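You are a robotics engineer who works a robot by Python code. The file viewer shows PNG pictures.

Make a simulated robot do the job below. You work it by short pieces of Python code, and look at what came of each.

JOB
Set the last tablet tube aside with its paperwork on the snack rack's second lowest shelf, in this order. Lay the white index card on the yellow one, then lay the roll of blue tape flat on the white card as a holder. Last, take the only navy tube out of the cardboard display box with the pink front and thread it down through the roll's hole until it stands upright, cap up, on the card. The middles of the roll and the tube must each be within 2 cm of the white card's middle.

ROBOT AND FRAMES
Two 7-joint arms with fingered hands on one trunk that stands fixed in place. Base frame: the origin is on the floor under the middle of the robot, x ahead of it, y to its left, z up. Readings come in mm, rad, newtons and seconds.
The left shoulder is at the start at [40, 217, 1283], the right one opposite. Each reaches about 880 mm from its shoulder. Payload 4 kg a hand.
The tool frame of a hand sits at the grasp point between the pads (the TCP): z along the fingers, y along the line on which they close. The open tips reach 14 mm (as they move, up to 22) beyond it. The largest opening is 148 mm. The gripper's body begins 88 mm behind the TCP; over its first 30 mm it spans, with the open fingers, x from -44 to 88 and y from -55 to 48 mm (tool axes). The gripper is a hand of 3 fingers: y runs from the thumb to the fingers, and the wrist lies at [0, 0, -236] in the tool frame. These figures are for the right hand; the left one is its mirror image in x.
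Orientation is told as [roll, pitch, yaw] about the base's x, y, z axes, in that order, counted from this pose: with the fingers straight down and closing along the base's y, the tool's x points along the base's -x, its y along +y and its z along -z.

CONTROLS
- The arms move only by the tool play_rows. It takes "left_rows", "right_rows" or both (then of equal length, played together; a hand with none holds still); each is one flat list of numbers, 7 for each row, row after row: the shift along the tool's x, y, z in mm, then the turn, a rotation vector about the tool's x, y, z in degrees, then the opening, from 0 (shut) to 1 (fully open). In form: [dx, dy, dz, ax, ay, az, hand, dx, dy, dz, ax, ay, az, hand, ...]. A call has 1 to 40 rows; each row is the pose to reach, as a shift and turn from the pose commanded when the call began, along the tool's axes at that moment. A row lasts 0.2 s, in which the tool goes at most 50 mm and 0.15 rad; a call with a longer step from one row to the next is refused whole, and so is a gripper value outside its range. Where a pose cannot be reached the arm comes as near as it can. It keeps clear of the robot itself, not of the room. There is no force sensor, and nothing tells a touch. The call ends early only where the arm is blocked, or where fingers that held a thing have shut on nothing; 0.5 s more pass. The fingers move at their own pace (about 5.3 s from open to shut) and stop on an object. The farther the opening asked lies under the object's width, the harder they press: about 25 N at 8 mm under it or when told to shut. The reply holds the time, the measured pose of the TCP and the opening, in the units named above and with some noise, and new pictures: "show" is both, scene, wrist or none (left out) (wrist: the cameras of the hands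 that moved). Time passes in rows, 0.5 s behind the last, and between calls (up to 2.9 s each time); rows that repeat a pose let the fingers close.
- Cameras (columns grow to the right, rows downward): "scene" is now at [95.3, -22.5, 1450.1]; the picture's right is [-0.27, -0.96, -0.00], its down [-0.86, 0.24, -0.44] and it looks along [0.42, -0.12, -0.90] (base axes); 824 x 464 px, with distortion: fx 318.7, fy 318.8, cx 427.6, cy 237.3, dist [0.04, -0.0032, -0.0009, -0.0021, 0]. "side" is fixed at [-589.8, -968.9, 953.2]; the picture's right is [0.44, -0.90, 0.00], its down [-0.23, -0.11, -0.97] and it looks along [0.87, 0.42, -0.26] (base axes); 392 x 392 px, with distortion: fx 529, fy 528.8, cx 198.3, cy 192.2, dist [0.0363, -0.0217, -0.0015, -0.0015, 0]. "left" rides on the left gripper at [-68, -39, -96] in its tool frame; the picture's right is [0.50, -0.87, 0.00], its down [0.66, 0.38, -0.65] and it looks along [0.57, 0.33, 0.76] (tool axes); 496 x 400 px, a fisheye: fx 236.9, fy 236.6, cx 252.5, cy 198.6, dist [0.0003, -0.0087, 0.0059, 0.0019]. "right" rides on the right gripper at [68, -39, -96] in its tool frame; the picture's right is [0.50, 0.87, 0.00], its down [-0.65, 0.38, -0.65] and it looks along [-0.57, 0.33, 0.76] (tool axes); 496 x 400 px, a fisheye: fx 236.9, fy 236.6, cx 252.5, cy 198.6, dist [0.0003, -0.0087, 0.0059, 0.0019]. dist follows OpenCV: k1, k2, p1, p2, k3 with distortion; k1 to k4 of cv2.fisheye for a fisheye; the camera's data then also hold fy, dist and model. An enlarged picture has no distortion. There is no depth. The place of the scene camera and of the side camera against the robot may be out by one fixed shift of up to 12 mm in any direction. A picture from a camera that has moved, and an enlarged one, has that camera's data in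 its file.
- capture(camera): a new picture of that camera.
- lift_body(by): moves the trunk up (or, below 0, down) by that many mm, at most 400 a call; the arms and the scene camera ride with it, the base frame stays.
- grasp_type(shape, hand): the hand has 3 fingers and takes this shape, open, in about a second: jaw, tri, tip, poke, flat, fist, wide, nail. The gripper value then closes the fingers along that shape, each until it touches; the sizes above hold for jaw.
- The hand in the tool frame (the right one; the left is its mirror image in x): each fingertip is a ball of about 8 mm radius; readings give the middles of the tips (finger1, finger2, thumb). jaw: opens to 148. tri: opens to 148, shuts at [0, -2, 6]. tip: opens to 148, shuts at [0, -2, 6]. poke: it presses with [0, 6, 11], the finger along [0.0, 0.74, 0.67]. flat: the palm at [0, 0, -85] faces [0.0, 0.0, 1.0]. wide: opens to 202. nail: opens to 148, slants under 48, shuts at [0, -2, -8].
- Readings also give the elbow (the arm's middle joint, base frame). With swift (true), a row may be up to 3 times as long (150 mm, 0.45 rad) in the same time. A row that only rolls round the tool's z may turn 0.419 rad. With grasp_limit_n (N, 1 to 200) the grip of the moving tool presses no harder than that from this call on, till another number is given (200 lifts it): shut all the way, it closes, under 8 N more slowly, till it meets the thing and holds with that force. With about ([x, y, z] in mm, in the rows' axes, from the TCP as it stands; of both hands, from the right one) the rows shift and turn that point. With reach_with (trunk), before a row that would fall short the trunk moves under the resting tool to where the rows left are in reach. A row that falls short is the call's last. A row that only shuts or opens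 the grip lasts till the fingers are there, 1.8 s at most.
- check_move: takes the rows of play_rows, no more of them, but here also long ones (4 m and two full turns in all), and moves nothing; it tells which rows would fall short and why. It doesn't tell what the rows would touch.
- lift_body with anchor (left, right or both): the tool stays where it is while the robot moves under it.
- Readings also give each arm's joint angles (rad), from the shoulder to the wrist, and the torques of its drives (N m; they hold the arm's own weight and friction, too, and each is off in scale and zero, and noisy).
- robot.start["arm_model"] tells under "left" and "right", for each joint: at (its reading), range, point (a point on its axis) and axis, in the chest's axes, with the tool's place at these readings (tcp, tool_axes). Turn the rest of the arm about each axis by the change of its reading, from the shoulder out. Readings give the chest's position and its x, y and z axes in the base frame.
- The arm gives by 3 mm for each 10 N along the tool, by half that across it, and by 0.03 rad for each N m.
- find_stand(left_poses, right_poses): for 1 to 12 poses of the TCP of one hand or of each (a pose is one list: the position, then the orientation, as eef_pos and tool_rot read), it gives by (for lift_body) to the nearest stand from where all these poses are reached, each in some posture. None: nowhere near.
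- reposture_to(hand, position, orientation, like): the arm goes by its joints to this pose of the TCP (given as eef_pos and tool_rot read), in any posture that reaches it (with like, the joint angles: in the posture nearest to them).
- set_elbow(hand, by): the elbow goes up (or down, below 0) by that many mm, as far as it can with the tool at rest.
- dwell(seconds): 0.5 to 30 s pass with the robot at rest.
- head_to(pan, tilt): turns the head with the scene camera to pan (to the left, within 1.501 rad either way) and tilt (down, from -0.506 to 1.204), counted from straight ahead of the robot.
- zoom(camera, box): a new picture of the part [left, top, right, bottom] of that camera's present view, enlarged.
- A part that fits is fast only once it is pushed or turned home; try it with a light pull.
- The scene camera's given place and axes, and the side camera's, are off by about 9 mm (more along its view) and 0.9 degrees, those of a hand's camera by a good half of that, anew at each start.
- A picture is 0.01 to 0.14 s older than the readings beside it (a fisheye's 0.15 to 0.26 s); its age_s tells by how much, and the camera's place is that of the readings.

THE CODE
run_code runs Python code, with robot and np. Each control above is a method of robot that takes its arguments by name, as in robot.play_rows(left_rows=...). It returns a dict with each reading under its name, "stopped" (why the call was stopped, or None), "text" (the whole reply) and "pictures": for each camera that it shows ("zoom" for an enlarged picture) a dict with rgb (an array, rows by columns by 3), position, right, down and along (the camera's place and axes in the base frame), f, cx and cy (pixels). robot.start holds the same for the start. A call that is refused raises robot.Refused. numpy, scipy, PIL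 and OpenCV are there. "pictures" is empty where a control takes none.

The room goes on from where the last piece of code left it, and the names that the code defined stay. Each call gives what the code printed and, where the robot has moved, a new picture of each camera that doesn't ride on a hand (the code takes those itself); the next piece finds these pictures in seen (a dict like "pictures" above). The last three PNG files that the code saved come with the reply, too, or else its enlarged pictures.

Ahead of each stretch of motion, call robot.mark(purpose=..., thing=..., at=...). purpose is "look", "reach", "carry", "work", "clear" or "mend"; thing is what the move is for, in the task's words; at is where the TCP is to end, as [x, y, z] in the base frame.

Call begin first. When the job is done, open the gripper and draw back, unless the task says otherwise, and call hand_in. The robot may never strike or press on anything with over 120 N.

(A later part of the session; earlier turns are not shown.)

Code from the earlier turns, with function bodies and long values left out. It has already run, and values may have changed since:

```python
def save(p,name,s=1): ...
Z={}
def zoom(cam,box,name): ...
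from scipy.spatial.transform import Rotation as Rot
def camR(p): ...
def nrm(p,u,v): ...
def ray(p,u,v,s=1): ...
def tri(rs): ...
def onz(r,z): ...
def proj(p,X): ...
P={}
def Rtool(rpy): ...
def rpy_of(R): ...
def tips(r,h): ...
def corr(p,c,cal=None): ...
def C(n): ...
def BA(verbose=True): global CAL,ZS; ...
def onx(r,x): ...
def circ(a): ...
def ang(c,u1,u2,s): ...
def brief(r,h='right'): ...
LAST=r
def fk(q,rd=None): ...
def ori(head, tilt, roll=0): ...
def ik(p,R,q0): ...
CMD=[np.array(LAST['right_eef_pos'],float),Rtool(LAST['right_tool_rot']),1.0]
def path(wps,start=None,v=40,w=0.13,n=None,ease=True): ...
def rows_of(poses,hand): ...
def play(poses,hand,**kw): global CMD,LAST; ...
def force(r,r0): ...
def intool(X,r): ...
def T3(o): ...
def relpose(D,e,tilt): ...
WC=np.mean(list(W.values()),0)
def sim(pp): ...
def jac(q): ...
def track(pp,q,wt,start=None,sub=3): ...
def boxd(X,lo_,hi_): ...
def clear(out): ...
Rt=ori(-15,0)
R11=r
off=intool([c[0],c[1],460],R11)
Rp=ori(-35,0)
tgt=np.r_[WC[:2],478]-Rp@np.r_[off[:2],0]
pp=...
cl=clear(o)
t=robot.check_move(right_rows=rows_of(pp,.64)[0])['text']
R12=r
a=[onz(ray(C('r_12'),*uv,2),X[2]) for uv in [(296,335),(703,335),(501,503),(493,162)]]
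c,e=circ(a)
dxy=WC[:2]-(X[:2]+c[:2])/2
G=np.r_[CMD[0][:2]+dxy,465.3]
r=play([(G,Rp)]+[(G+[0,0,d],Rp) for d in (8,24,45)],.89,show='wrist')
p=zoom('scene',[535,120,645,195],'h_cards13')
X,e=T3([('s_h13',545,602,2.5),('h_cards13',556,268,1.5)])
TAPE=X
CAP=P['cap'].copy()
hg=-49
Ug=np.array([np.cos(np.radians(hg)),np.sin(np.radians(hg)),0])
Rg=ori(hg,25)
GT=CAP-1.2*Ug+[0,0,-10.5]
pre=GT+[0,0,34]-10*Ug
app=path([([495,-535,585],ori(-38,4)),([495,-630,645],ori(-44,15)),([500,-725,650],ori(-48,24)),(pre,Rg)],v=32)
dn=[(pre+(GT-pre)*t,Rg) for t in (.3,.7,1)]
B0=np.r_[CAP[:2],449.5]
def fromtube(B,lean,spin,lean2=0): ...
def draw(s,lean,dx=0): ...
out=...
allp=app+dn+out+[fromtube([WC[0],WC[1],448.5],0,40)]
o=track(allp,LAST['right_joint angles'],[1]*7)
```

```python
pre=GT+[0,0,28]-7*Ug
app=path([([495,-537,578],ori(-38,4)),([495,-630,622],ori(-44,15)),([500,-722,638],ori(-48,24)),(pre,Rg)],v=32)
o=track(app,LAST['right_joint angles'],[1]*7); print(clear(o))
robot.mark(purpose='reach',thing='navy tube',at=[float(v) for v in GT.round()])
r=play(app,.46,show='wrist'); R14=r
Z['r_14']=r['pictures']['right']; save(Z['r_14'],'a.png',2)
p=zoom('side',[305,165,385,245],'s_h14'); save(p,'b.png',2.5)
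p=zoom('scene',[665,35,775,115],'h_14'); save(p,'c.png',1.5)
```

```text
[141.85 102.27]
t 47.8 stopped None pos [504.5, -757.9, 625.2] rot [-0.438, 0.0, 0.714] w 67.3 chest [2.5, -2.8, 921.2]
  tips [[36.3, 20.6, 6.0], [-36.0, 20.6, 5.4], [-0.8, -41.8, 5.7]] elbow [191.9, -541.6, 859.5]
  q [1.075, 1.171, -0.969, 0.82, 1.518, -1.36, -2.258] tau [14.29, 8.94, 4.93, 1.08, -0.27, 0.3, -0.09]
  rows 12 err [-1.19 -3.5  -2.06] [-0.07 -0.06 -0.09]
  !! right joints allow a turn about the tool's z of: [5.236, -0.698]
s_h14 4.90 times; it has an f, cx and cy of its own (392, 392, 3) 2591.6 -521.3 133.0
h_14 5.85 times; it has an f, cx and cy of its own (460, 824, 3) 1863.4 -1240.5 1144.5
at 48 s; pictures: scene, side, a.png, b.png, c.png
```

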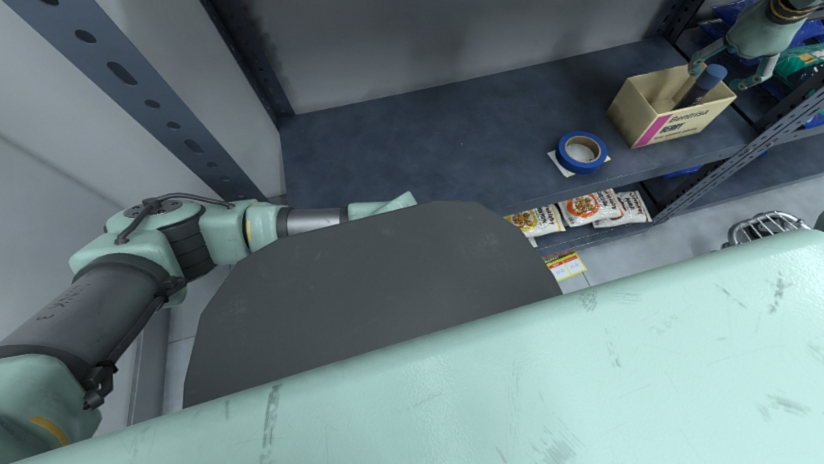

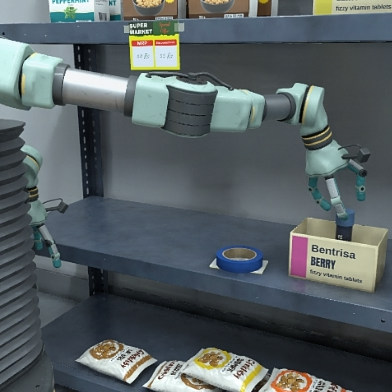

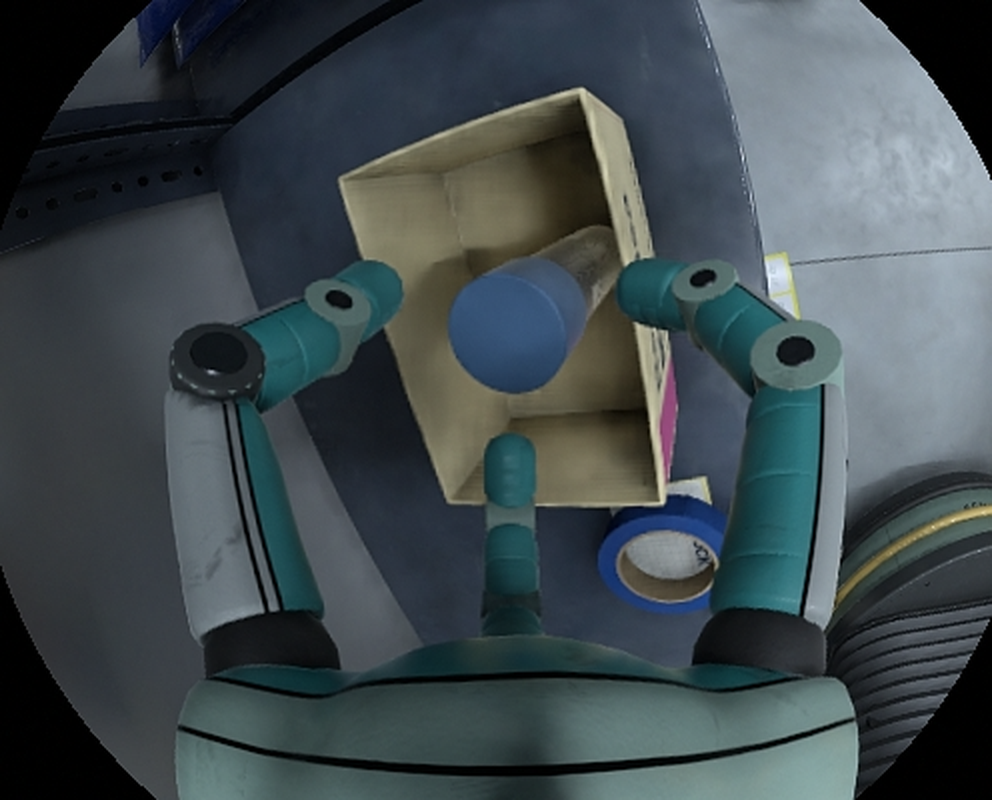

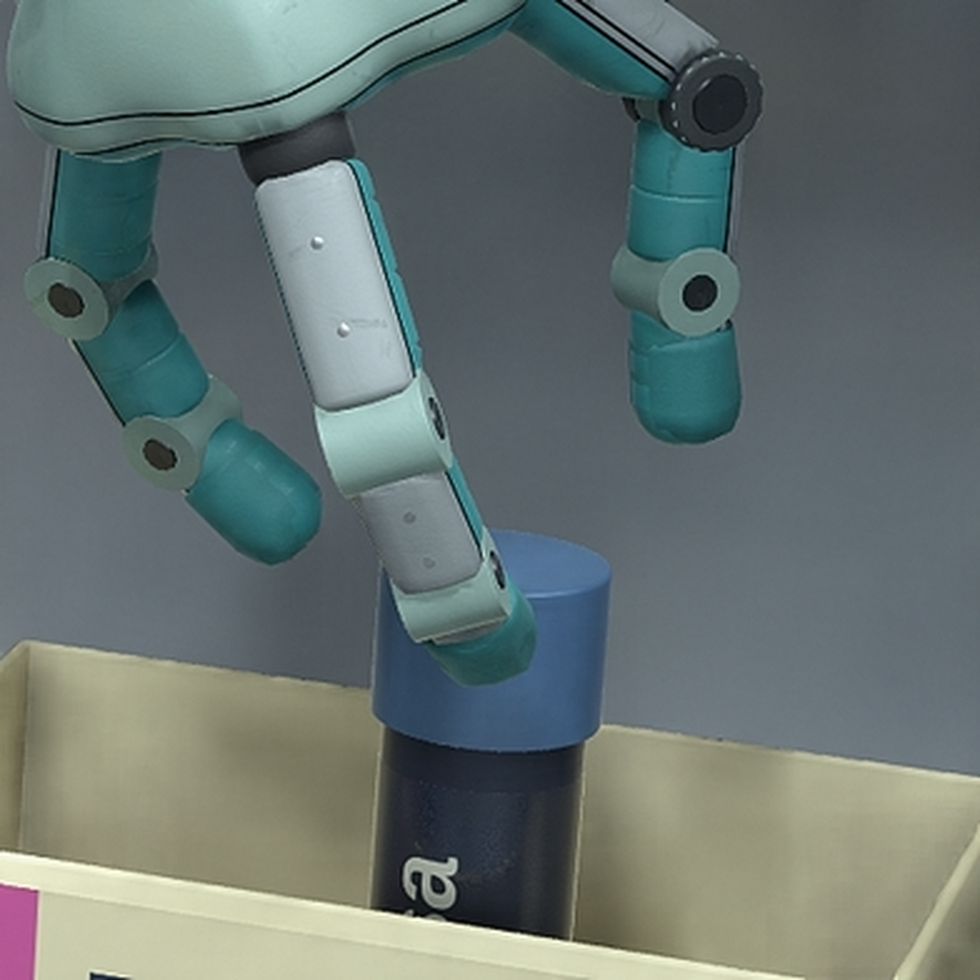

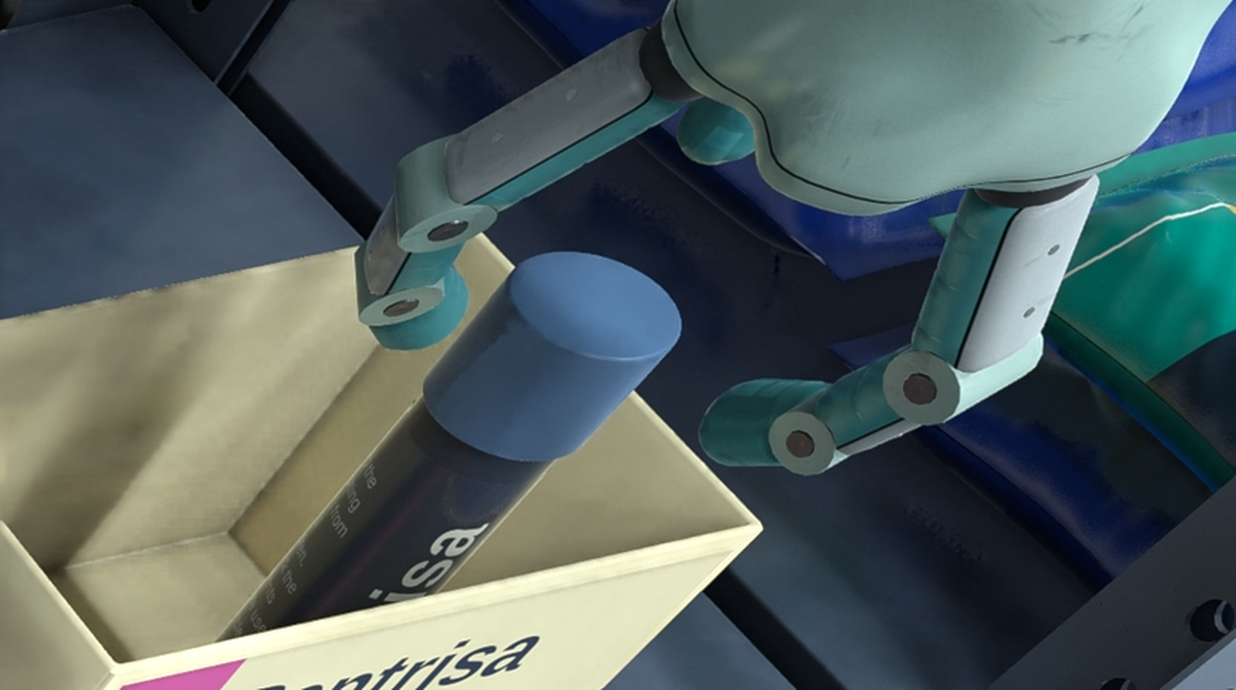

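```python
X,e=T3([('s_h14',496,564,2.5),('h_14',596,305,1.5)]); print('cap',X,e)
X3,e=T3([('s_h14',496,564,2.5),('h_14',596,305,1.5),('r_14',508,334,2)]); print('cap3',X3,e)
for z in (607,610,613):
    a=[onz(ray(C('r_14'),*uv,2),z) for uv in [(449,335),(567,335),(508,393),(508,276)]]; print(z,circ(a))
tr=tips(R14,'right'); print(tr)
print('f1',T3([('s_h14',487,636,2.5),('h_14',741,425,1.5),('r_14',645,290,2)]))
print('f2',T3([('s_h14',272,514,2.5),('h_14',425,300,1.5),('r_14',511,457,2)]))
print('th',T3([('s_h14',684,394,2.5),('h_14',717,128,1.5),('r_14',373,289,2)]))
for k,uv in dict(b_fr=(338,179),b_nrt=(582,87),b_nlt=(665,505),b_fl=(447,504)).items(): print(k,P[k],onz(ray(C('r_14'),*uv,2),552.3))
```

```text
cap [ 510.94 -760.92  609.55] [0.55 0.55]
cap3 [ 510.15 -761.39  609.31] [0.54 1.22 1.31]
607 (array([ 511.23, -760.89,   19.77]), array([ 0.15,  0.17, -0.15, -0.17]))
610 (array([ 509.77, -761.71,   19.32]), array([ 0.15,  0.17, -0.15, -0.16]))
613 (array([ 508.31, -762.53,   18.86]), array([ 0.15,  0.16, -0.15, -0.16]))
[[ 466.52 -769.5   611.03]
 [ 520.99 -721.96  611.57]
 [ 531.48 -787.81  637.77]]
f1 (array([ 466.07, -768.37,  609.4 ]), array([0.39, 0.52, 0.53]))
f2 (array([ 521.03, -719.13,  610.99]), array([1.09, 1.96, 1.03]))
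th (array([ 531.83, -787.51,  636.75]), array([1.41, 0.98, 1.59]))
b_fr [ 601.26 -840.51  552.56] [ 599.81 -840.51  552.3 ]
b_nrt [ 478.03 -838.47  551.87] [ 477.46 -839.4   552.3 ]
b_nlt [ 478.63 -649.85  552.61] [ 479.54 -651.14  552.3 ]
b_fl [ 605.47 -652.75  551.96] [ 604.16 -652.77  552.3 ]
at 48 s; pictures: none, as the robot has not moved
```

```python
CAP=np.array([510.3,-761.5,610]); GT=CAP-1.2*Ug+[0,0,-11]
CMD[0]=np.array(R14['right_eef_pos'],float)
pp=[(CMD[0]+(GT-CMD[0])*t,Rg) for t in (.25,.65,.92,1,1)]
r=play(pp,[.46,.46,.46,.46,.17],show='wrist',grasp_limit_n=14); R15=r
Z['r_15']=r['pictures']['right']; save(Z['r_15'],'a.png',2)
p=zoom('side',[305,165,385,245],'s_h15'); save(p,'b.png',2.5)
p=zoom('scene',[665,35,775,115],'h_15'); save(p,'c.png',1.5)
```

```text
t 51.5 stopped None pos [509.4, -757.4, 598.6] rot [-0.438, 0.0, 0.714] w 35.3 chest [2.7, -3.0, 921.2]
  tips [[22.0, 12.9, 5.9], [-22.4, 14.8, 6.1], [-0.2, -24.3, 4.4]] elbow [205.0, -532.1, 845.4]
  q [1.044, 1.124, -0.965, 0.742, 1.496, -1.286, -2.313] tau [14.4, 10.46, 4.74, 1.57, -0.23, 0.34, -0.06]
  rows 5 err [-0.11  3.19 -0.4 ] [-0.07 -0.06 -0.09]
  !! right joints allow a turn about the tool's z of: [5.236, -0.698]
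s_h15 4.90 times; it has an f, cx and cy of its own (392, 392, 3) 2591.6 -521.3 133.0
h_15 5.85 times; it has an f, cx and cy of its own (460, 824, 3) 1863.4 -1240.5 1144.5
at 52 s; pictures: scene, side, a.png, b.png, c.png
```

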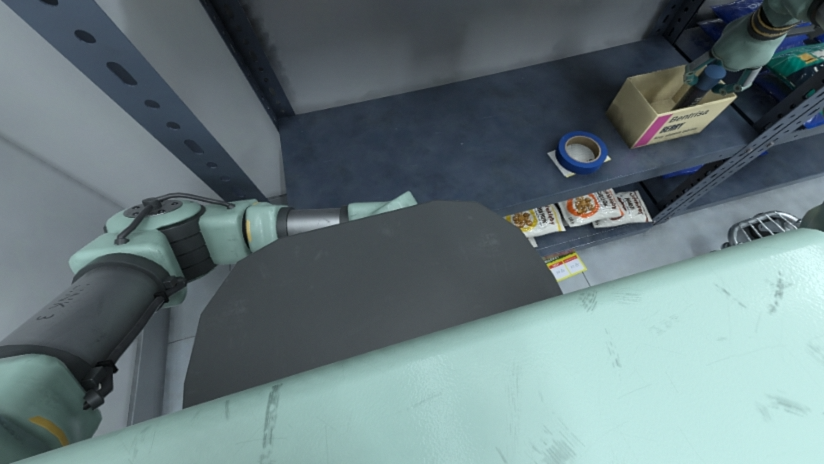

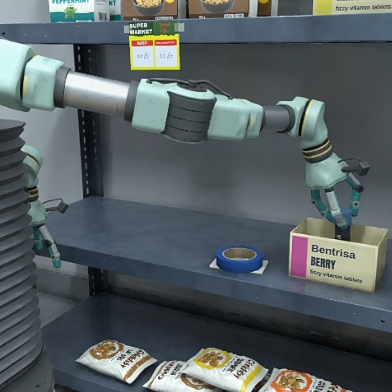

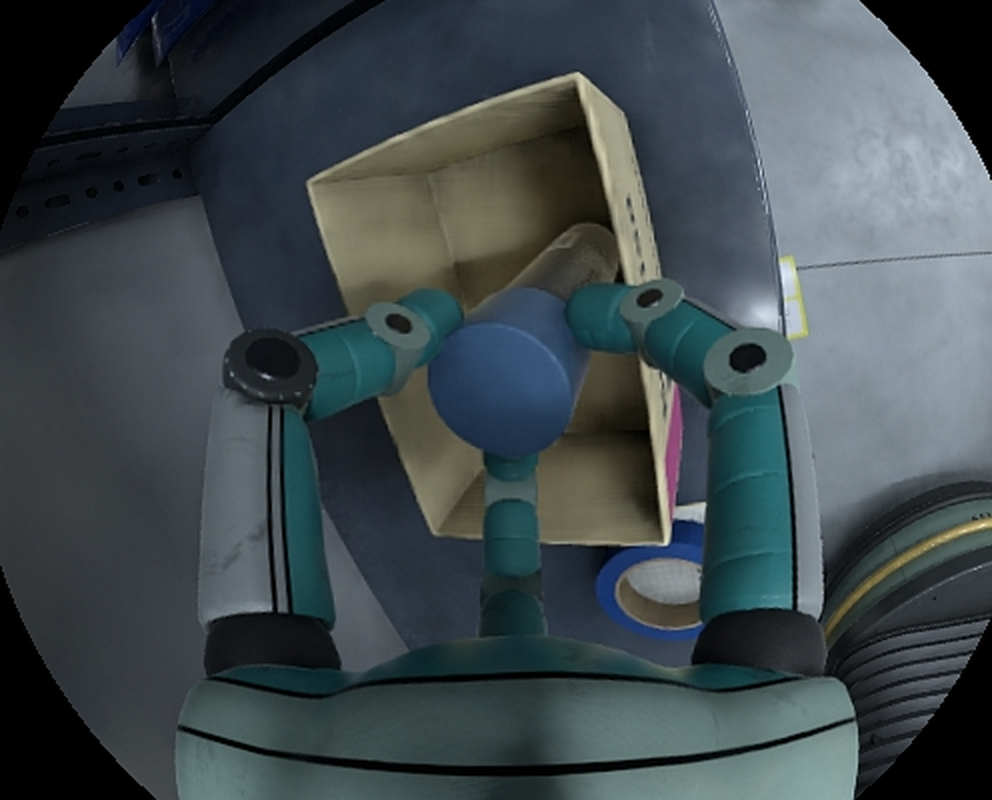

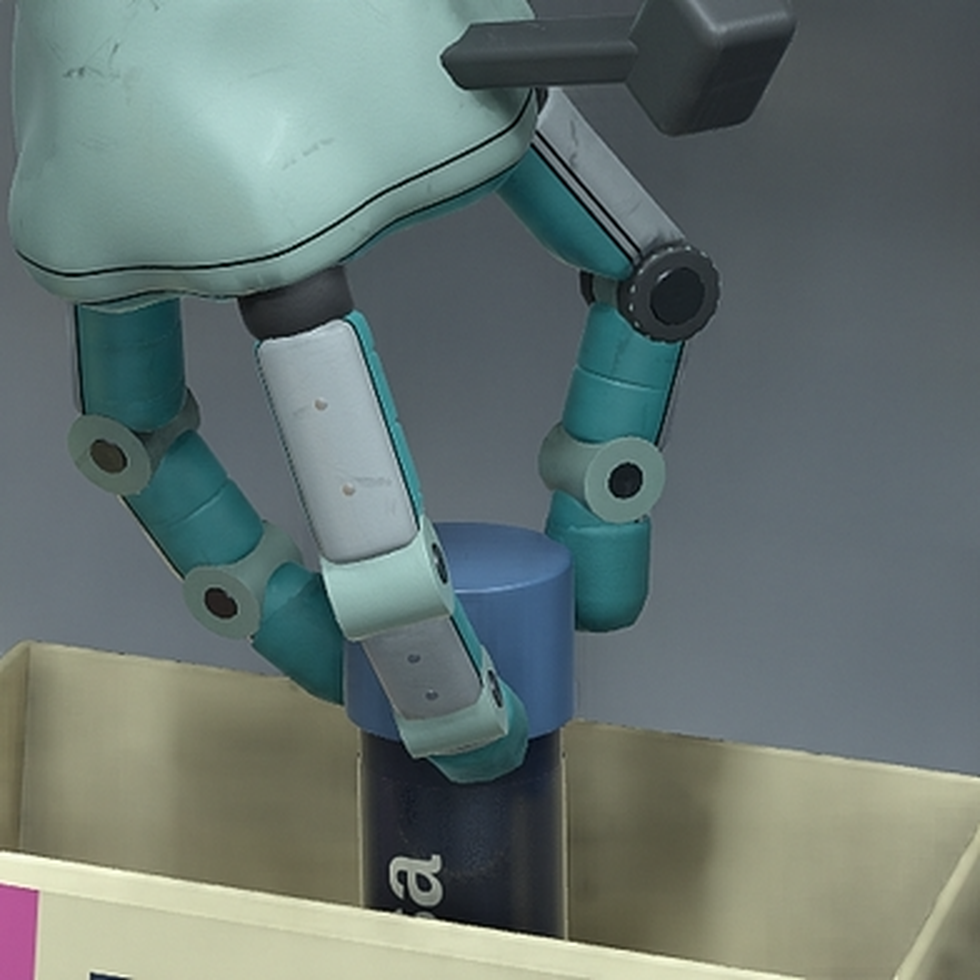

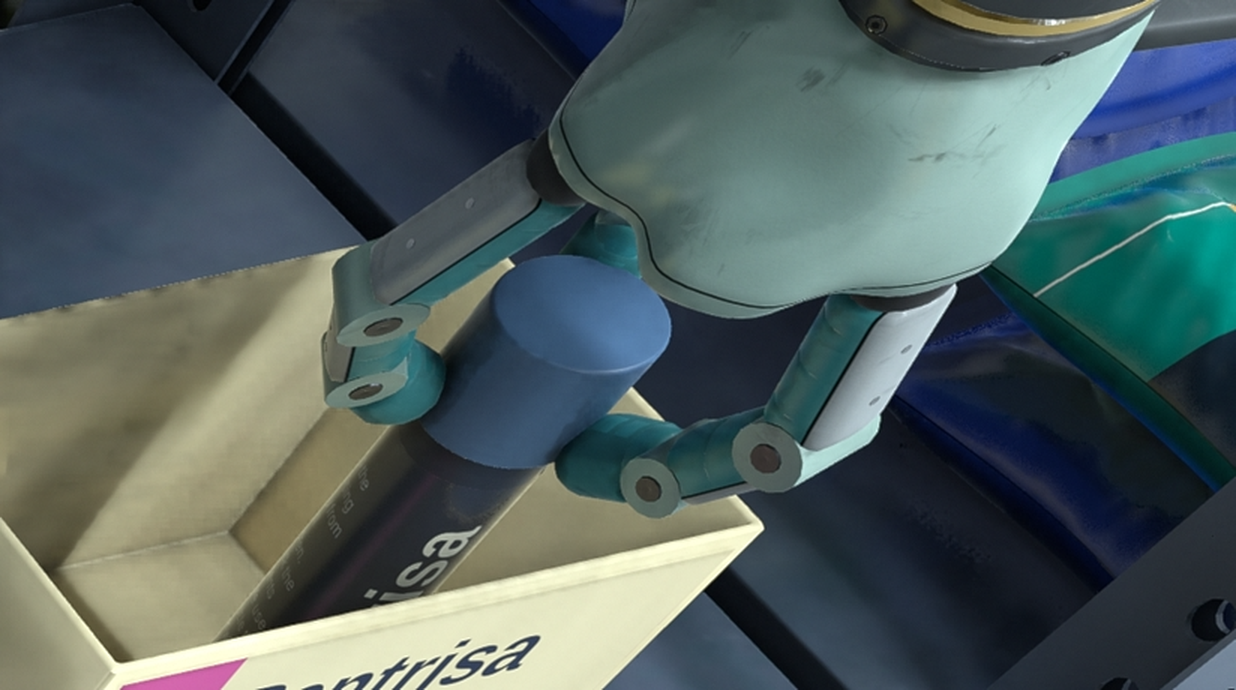

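```python
CMD[0]=(CMD[0]+np.array(R15['right_eef_pos']))/2; GT=CMD[0].copy(); B0=np.r_[CAP[:2],449.5]
pp=path([draw(15,0,1),draw(60,9,5),draw(132,22,8)],v=25,w=.08)
o=track(pp,LAST['right_joint angles'],[1]*7); cl=clear(o); print(cl)
t=robot.check_move(right_rows=rows_of(pp,.17)[0])['text']; print(t)
assert cl.min()>88 and 'every row' in t
robot.mark(purpose='carry',thing='navy tube',at=[497,-521,598])
r=play(pp,.17,show='wrist'); R16=r
Z['r_16']=r['pictures']['right']; save(Z['r_16'],'a.png',2)
p=zoom('side',[260,110,392,242],'s_h16'); save(p,'b.png',2.5)
p=zoom('scene',[660,0,824,130],'h_16'); save(p,'c.png',1.5)
```

```text
[215.86  94.88]
every row is in reach
right fingertips at the last pose, as now bent (base frame): [[434.0, -765.0, 700.0], [466.0, -735.0, 712.0], [464.0, -775.0, 730.0]]
t 53.9 stopped None pos [450.4, -758.6, 718.7] rot [-0.695, -0.288, 0.756] w 35.7 chest [2.7, -2.7, 919.9]
  tips [[22.0, 12.9, 5.9], [-22.4, 14.8, 6.1], [-0.1, -23.2, 4.8]] elbow [46.4, -585.3, 932.4]
  q [0.874, 1.649, -1.037, 1.384, 1.621, -0.819, -2.138] tau [7.39, 13.66, 7.28, -1.1, -0.12, 0.7, -0.07]
  rows 8 err [-0.14  0.4   1.24] [ 0.07 -0.04  0.17]
  !! right joints allow a turn about the tool's z of: [5.061, -0.873]
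s_h16 2.97 times; it has an f, cx and cy of its own (392, 392, 3) 1572.4 -182.8 243.9
h_16 3.62 times; it has an f, cx and cy of its own (460, 824, 3) 1154.6 -682.0 828.7
at 54 s; pictures: scene, side, a.png, b.png, c.png
```

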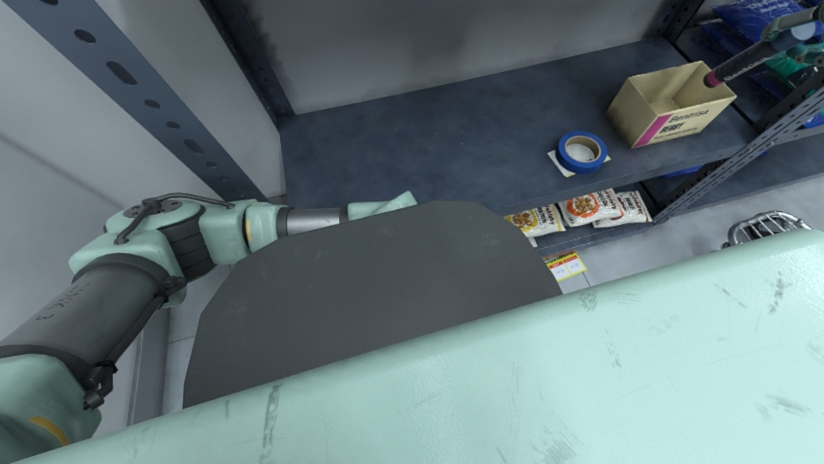

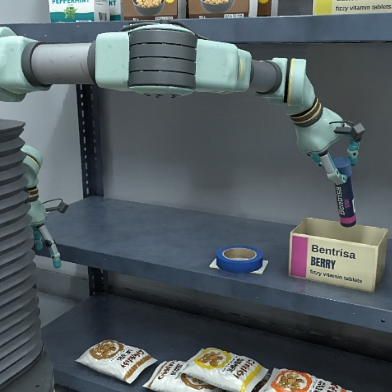

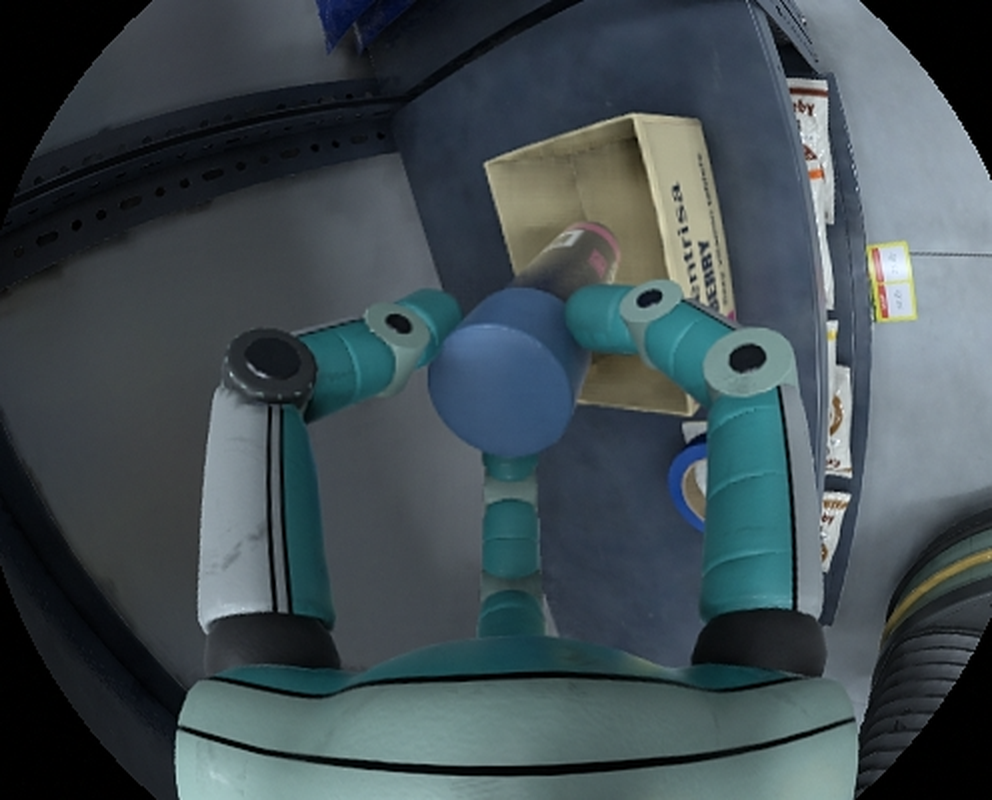

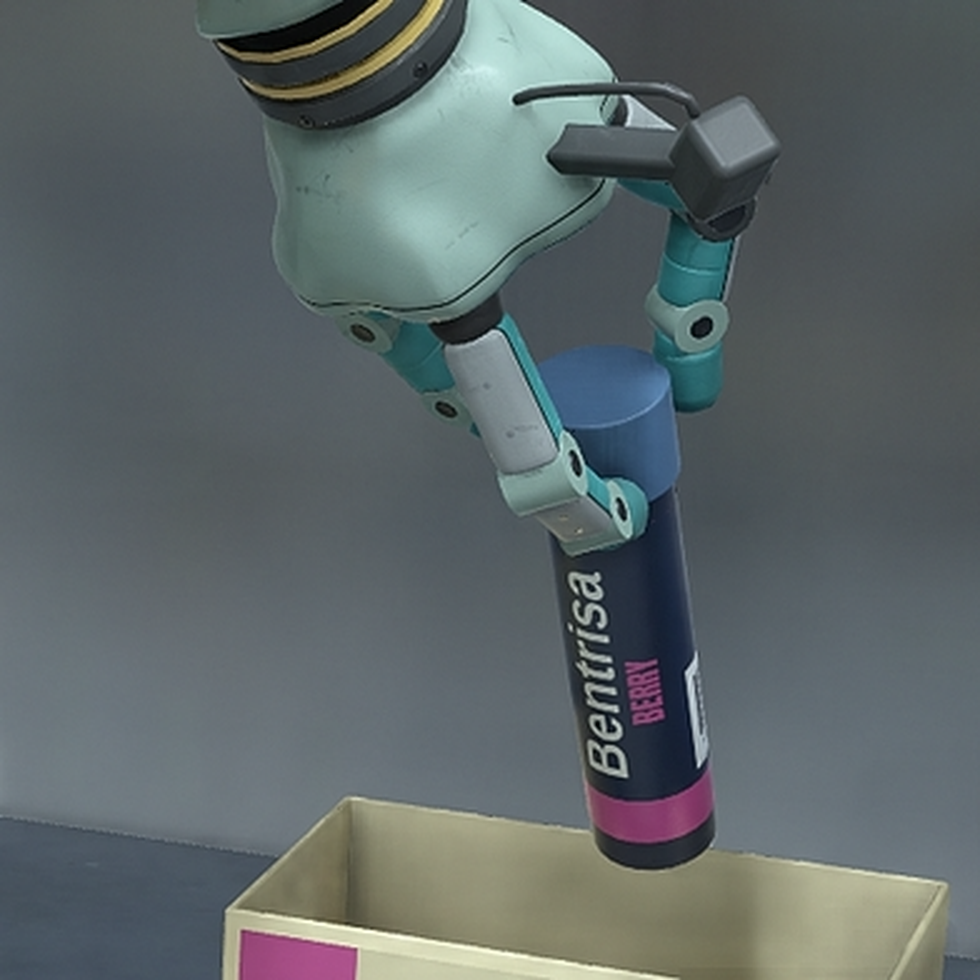

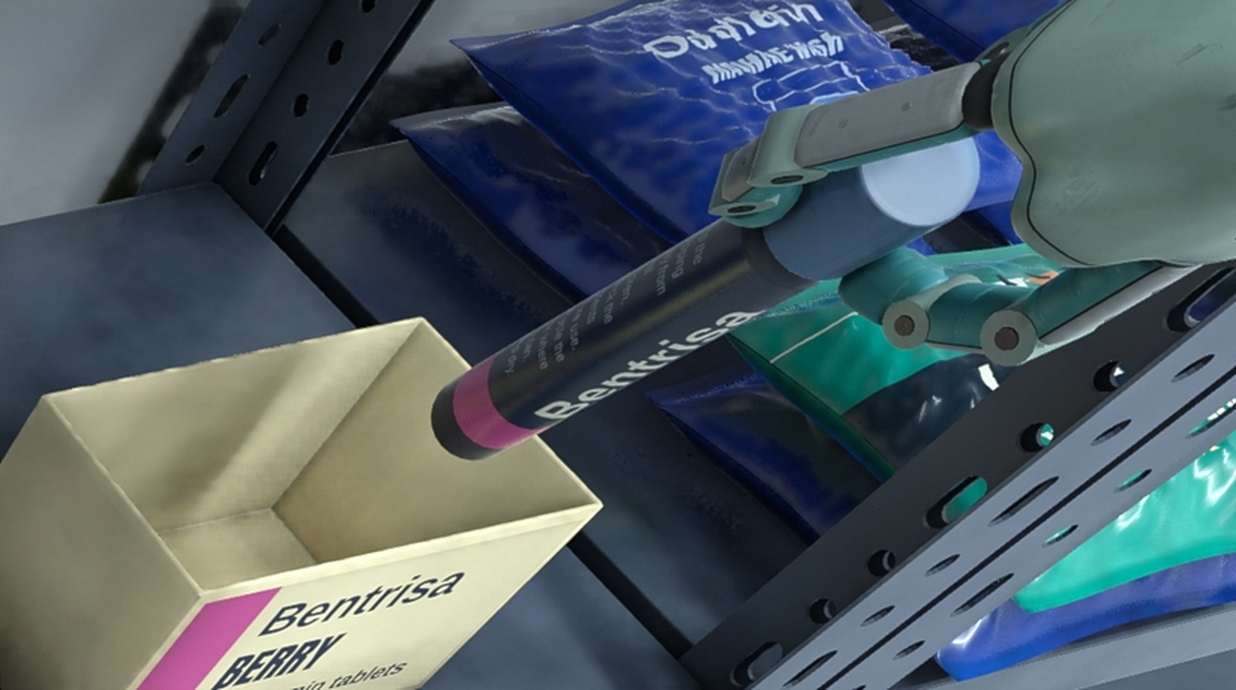

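```python
top,e1=T3([('s_h16',607,387,2.5),('h_16',921,174,1.5)]); bot,e2=T3([('s_h16',655,835,2.5),('h_16',471,419,1.5)])
print(top,bot,e1,e2,np.linalg.norm(top-bot))
Tt,Bt=intool(top,R16),intool(bot,R16); At=(Tt-Bt)/np.linalg.norm(Tt-Bt); print(Tt,Bt,At,np.degrees(np.arccos(-At[2])))
def align(a,b):
    v=np.cross(a,b); s=np.linalg.norm(v); return Rot.from_rotvec(v/s*np.arctan2(s,a@b)).as_matrix()
Ru=align(Rg@At,np.array([0,0,1.]))@Rg
def tubepose(B,lean,spin):
    R=(Rot.from_euler('y',-lean,degrees=True)*Rot.from_euler('z',spin,degrees=True)).as_matrix()@Ru
    return np.array(B,float)-R@Bt,R
DST=(WC[:2]+TAPE[:2])/2
pp=path([tubepose([512,-700,586],22,8),tubepose([508,-610,583],22,22),tubepose([501,-537,545],13,36),tubepose([*DST,485],0,40)],v=30,w=.09)
o=track(pp,LAST['right_joint angles'],[1]*7); cl=clear(o); print(cl)
print(np.array([p_+R_@Bt for p_,R_ in pp]).round())
t=robot.check_move(right_rows=rows_of(pp,.17)[0])['text']; print(t)
assert cl.min()>90 and 'every row' in t and bot[2]>572 and abs(np.linalg.norm(top-bot)-160)<6
r=play(pp,.17,show='wrist'); R17=r
Z['r_17']=r['pictures']['right']; save(Z['r_17'],'a.png',2)
p=zoom('side',[180,162,298,280],'s_h17'); save(p,'b.png',2.5)
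p=zoom('scene',[535,70,695,185],'h_17'); save(p,'c.png',1.5)
```

```text
[ 443.91 -758.72  728.45] [ 509.71 -768.61  585.24] [1.09 1.09] [0.6 0.6] 157.91054613600775
[  1.84  -3.51 -11.02] [  3.12  51.7  136.92] [-0.01 -0.35 -0.94] 20.470513282808223
[105.36  93.68]
[[ 510. -757.  584.]
 [ 512. -731.  585.]
 [ 512. -699.  586.]
 [ 512. -669.  586.]
 [ 510. -639.  585.]
 [ 508. -612.  583.]
 [ 506. -587.  577.]
 [ 504. -562.  566.]
 [ 502. -542.  551.]
 [ 500. -531.  535.]
 [ 499. -525.  513.]
 [ 499. -522.  494.]
 [ 498. -522.  485.]]
every row is in reach
right fingertips at the last pose, as now bent (base frame): [[487.0, -539.0, 622.0], [493.0, -494.0, 622.0], [523.0, -522.0, 636.0]]
t 57.5 stopped None pos [499.4, -520.1, 633.2] rot [-0.361, -0.006, 1.409] w 35.0 chest [3.2, -2.2, 919.9]
  tips [[21.5, 14.7, 5.6], [-23.1, 13.9, 4.6], [-0.2, -23.2, 6.1]] elbow [141.7, -563.7, 866.3]
  q [0.942, 1.328, -0.997, 1.691, 1.669, -1.45, -2.21] tau [12.06, 10.27, 7.52, 0.66, -0.26, 0.32, -0.12]
  rows 13 err [ 0.25 -0.22  1.82] [-0.15 -0.2  -0.25]
  !! right joints allow a turn about the tool's z of: [5.236, -0.698]
s_h17 3.32 times; it has an f, cx and cy of its own (392, 392, 3) 1757.2 60.8 100.2
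h_17 4.04 times; it has an f, cx and cy of its own (460, 824, 3) 1287.2 -331.0 665.3
at 58 s; pictures: scene, side, a.png, b.png, c.png
```

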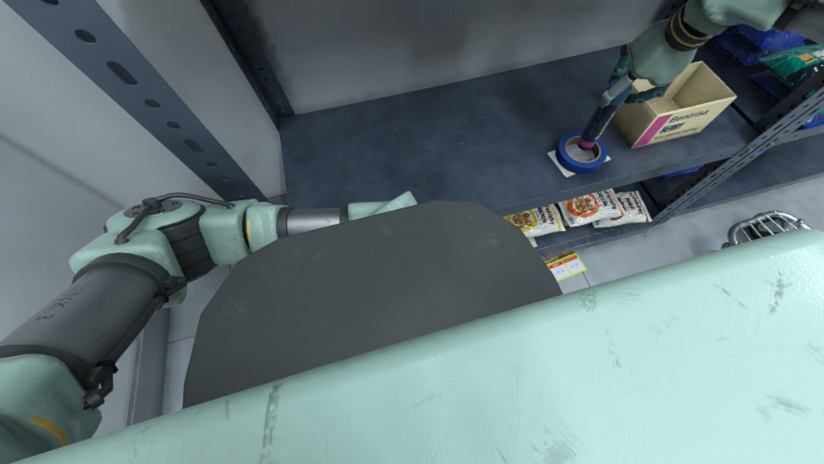

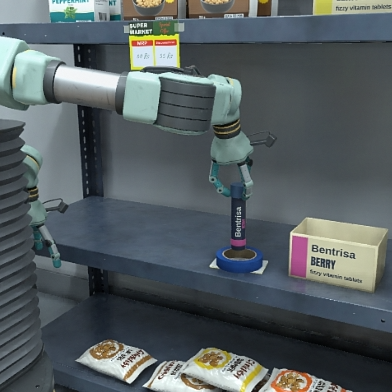

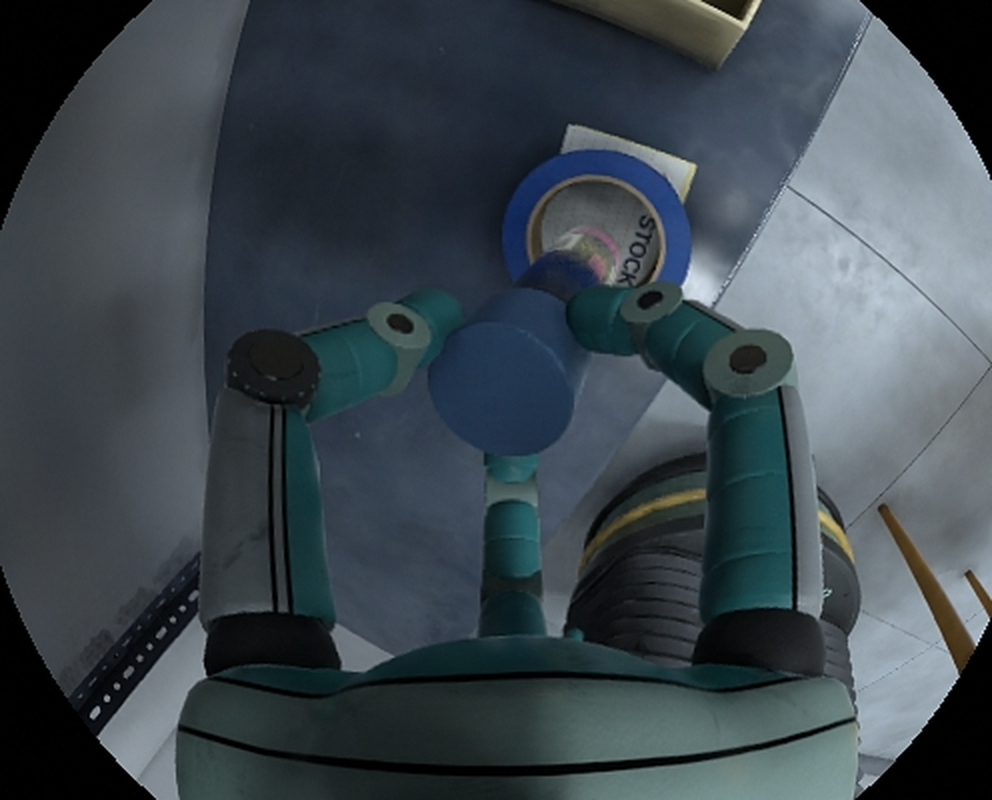

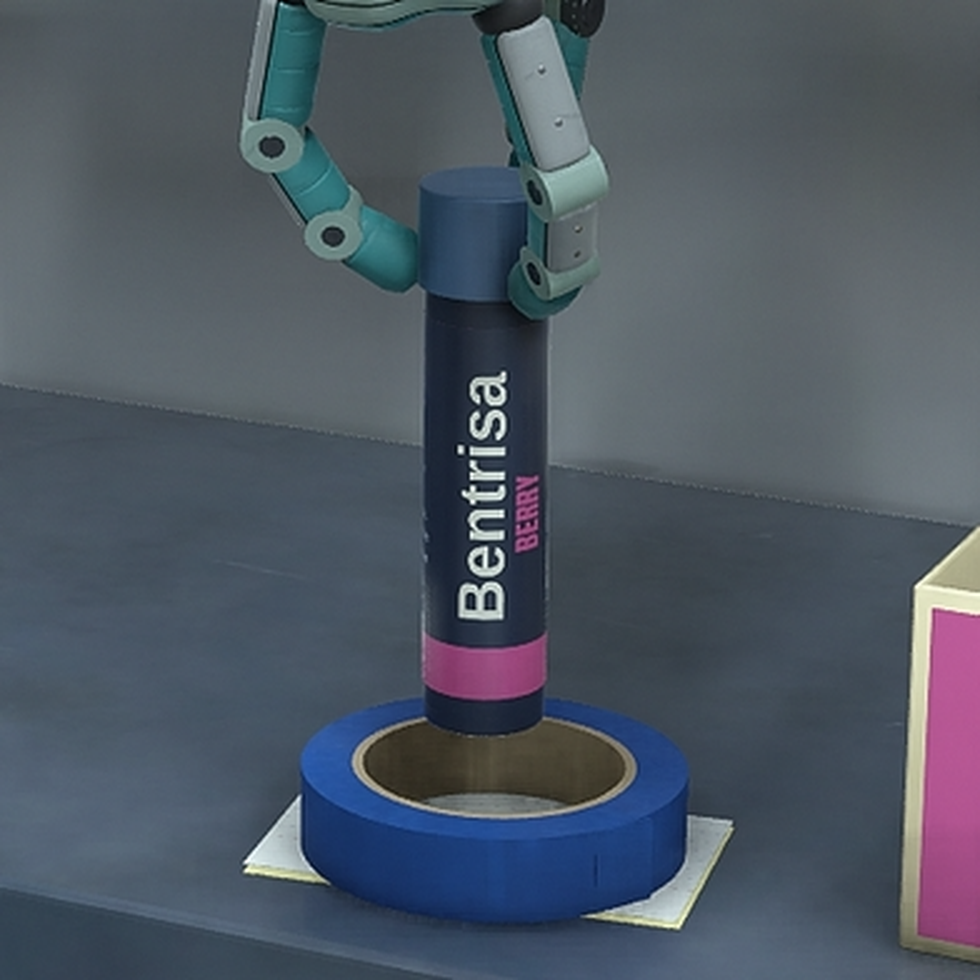

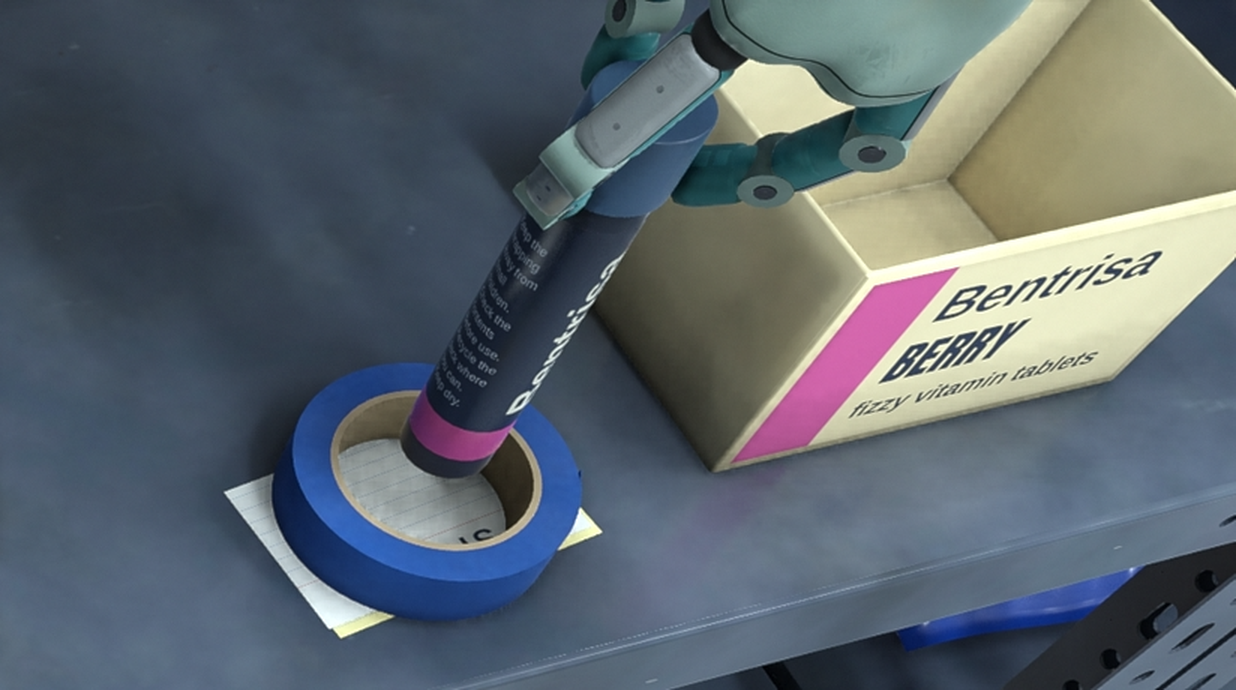

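```python
def midplane(n,l,r_,s):
    c=C(n); N=[]
    for a,b in (l,r_):
        v=np.cross(ray(c,*a,s)[1],ray(c,*b,s)[1]); N.append(v/np.linalg.norm(v))
    v=N[0]+N[1]; v/=np.linalg.norm(v); return v,v@c['position']
def axis_of(m1,m2):
    f=lambda z: np.r_[np.linalg.solve([m1[0][:2],m2[0][:2]],[m1[1]-m1[0][2]*z,m2[1]-m2[0][2]*z]),z]
    return f
ax=axis_of(midplane('s_h17',[(425,340),(423,690)],[(549,340),(546,690)],2.5),midplane('h_17',[(523,215),(411,415)],[(645,220),(510,438)],1.5))
print(ax(486),ax(644))
top,e1=T3([('s_h17',489,186,2.5),('h_17',653,101,1.5)]); bot,e2=T3([('s_h17',484,711,2.5),('h_17',447,443,1.5)])
print(top,bot,e1,e2,DST)
a=ax(644)-ax(486); a/=np.linalg.norm(a); print(np.degrees(a[:2]))
```

```text
[ 496.62 -519.21  486.  ] [ 497.86 -517.21  644.  ]
[ 497.83 -517.72  644.84] [ 497.69 -518.85  488.5 ] [0.36 0.36] [0.29 0.29] [ 498.29 -521.7 ]
[0.45 0.72]
at 58 s; pictures: none, as the robot has not moved
```

```python
Bn=np.r_[(bot[:2]+ax(486)[:2])/2,487]
Bt=intool(Bn,R17); Rf=align(a,np.array([0,0,1.]))@CMD[1]
Bc=CMD[0]+CMD[1]@Bt+np.r_[DST-Bn[:2],0]
pp=[(Bc-[0,0,d]-Rf@Bt,Rf) for d in (7,19,30,36,39.5)]
r=play(pp,.17,show='wrist'); R18=r; print(force(R18,R17))
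Z['r_18']=r['pictures']['right']; save(Z['r_18'],'a.png',2)
p=zoom('side',[180,162,298,280],'s_h18'); save(p,'b.png',2.5)
p=zoom('scene',[535,90,660,185],'h_18'); save(p,'c.png',1.5)
```

```text
t 58.9 stopped None pos [500.2, -524.5, 594.0] rot [-0.369, -0.014, 1.41] w 35.0 chest [3.2, -2.6, 920.8]
  tips [[21.5, 14.7, 5.6], [-23.1, 13.9, 4.6], [-0.2, -23.2, 6.1]] elbow [142.5, -565.2, 854.9]
  q [0.86, 1.307, -1.009, 1.635, 1.597, -1.314, -2.276] tau [11.67, 11.02, 7.0, 1.2, -0.25, 0.3, -0.06]
  rows 5 err [ 1.06 -0.1   2.14] [-0.5  -0.27 -0.21]
  !! right joints allow a turn about the tool's z of: [5.236, -0.698]
[ 3.26 -0.69 -1.38]
s_h18 3.32 times; it has an f, cx and cy of its own (392, 392, 3) 1757.2 60.8 100.2
h_18 4.88 times; it has an f, cx and cy of its own (460, 824, 3) 1555.2 -405.5 709.6
at 59 s; pictures: scene, side, a.png, b.png, c.png
```

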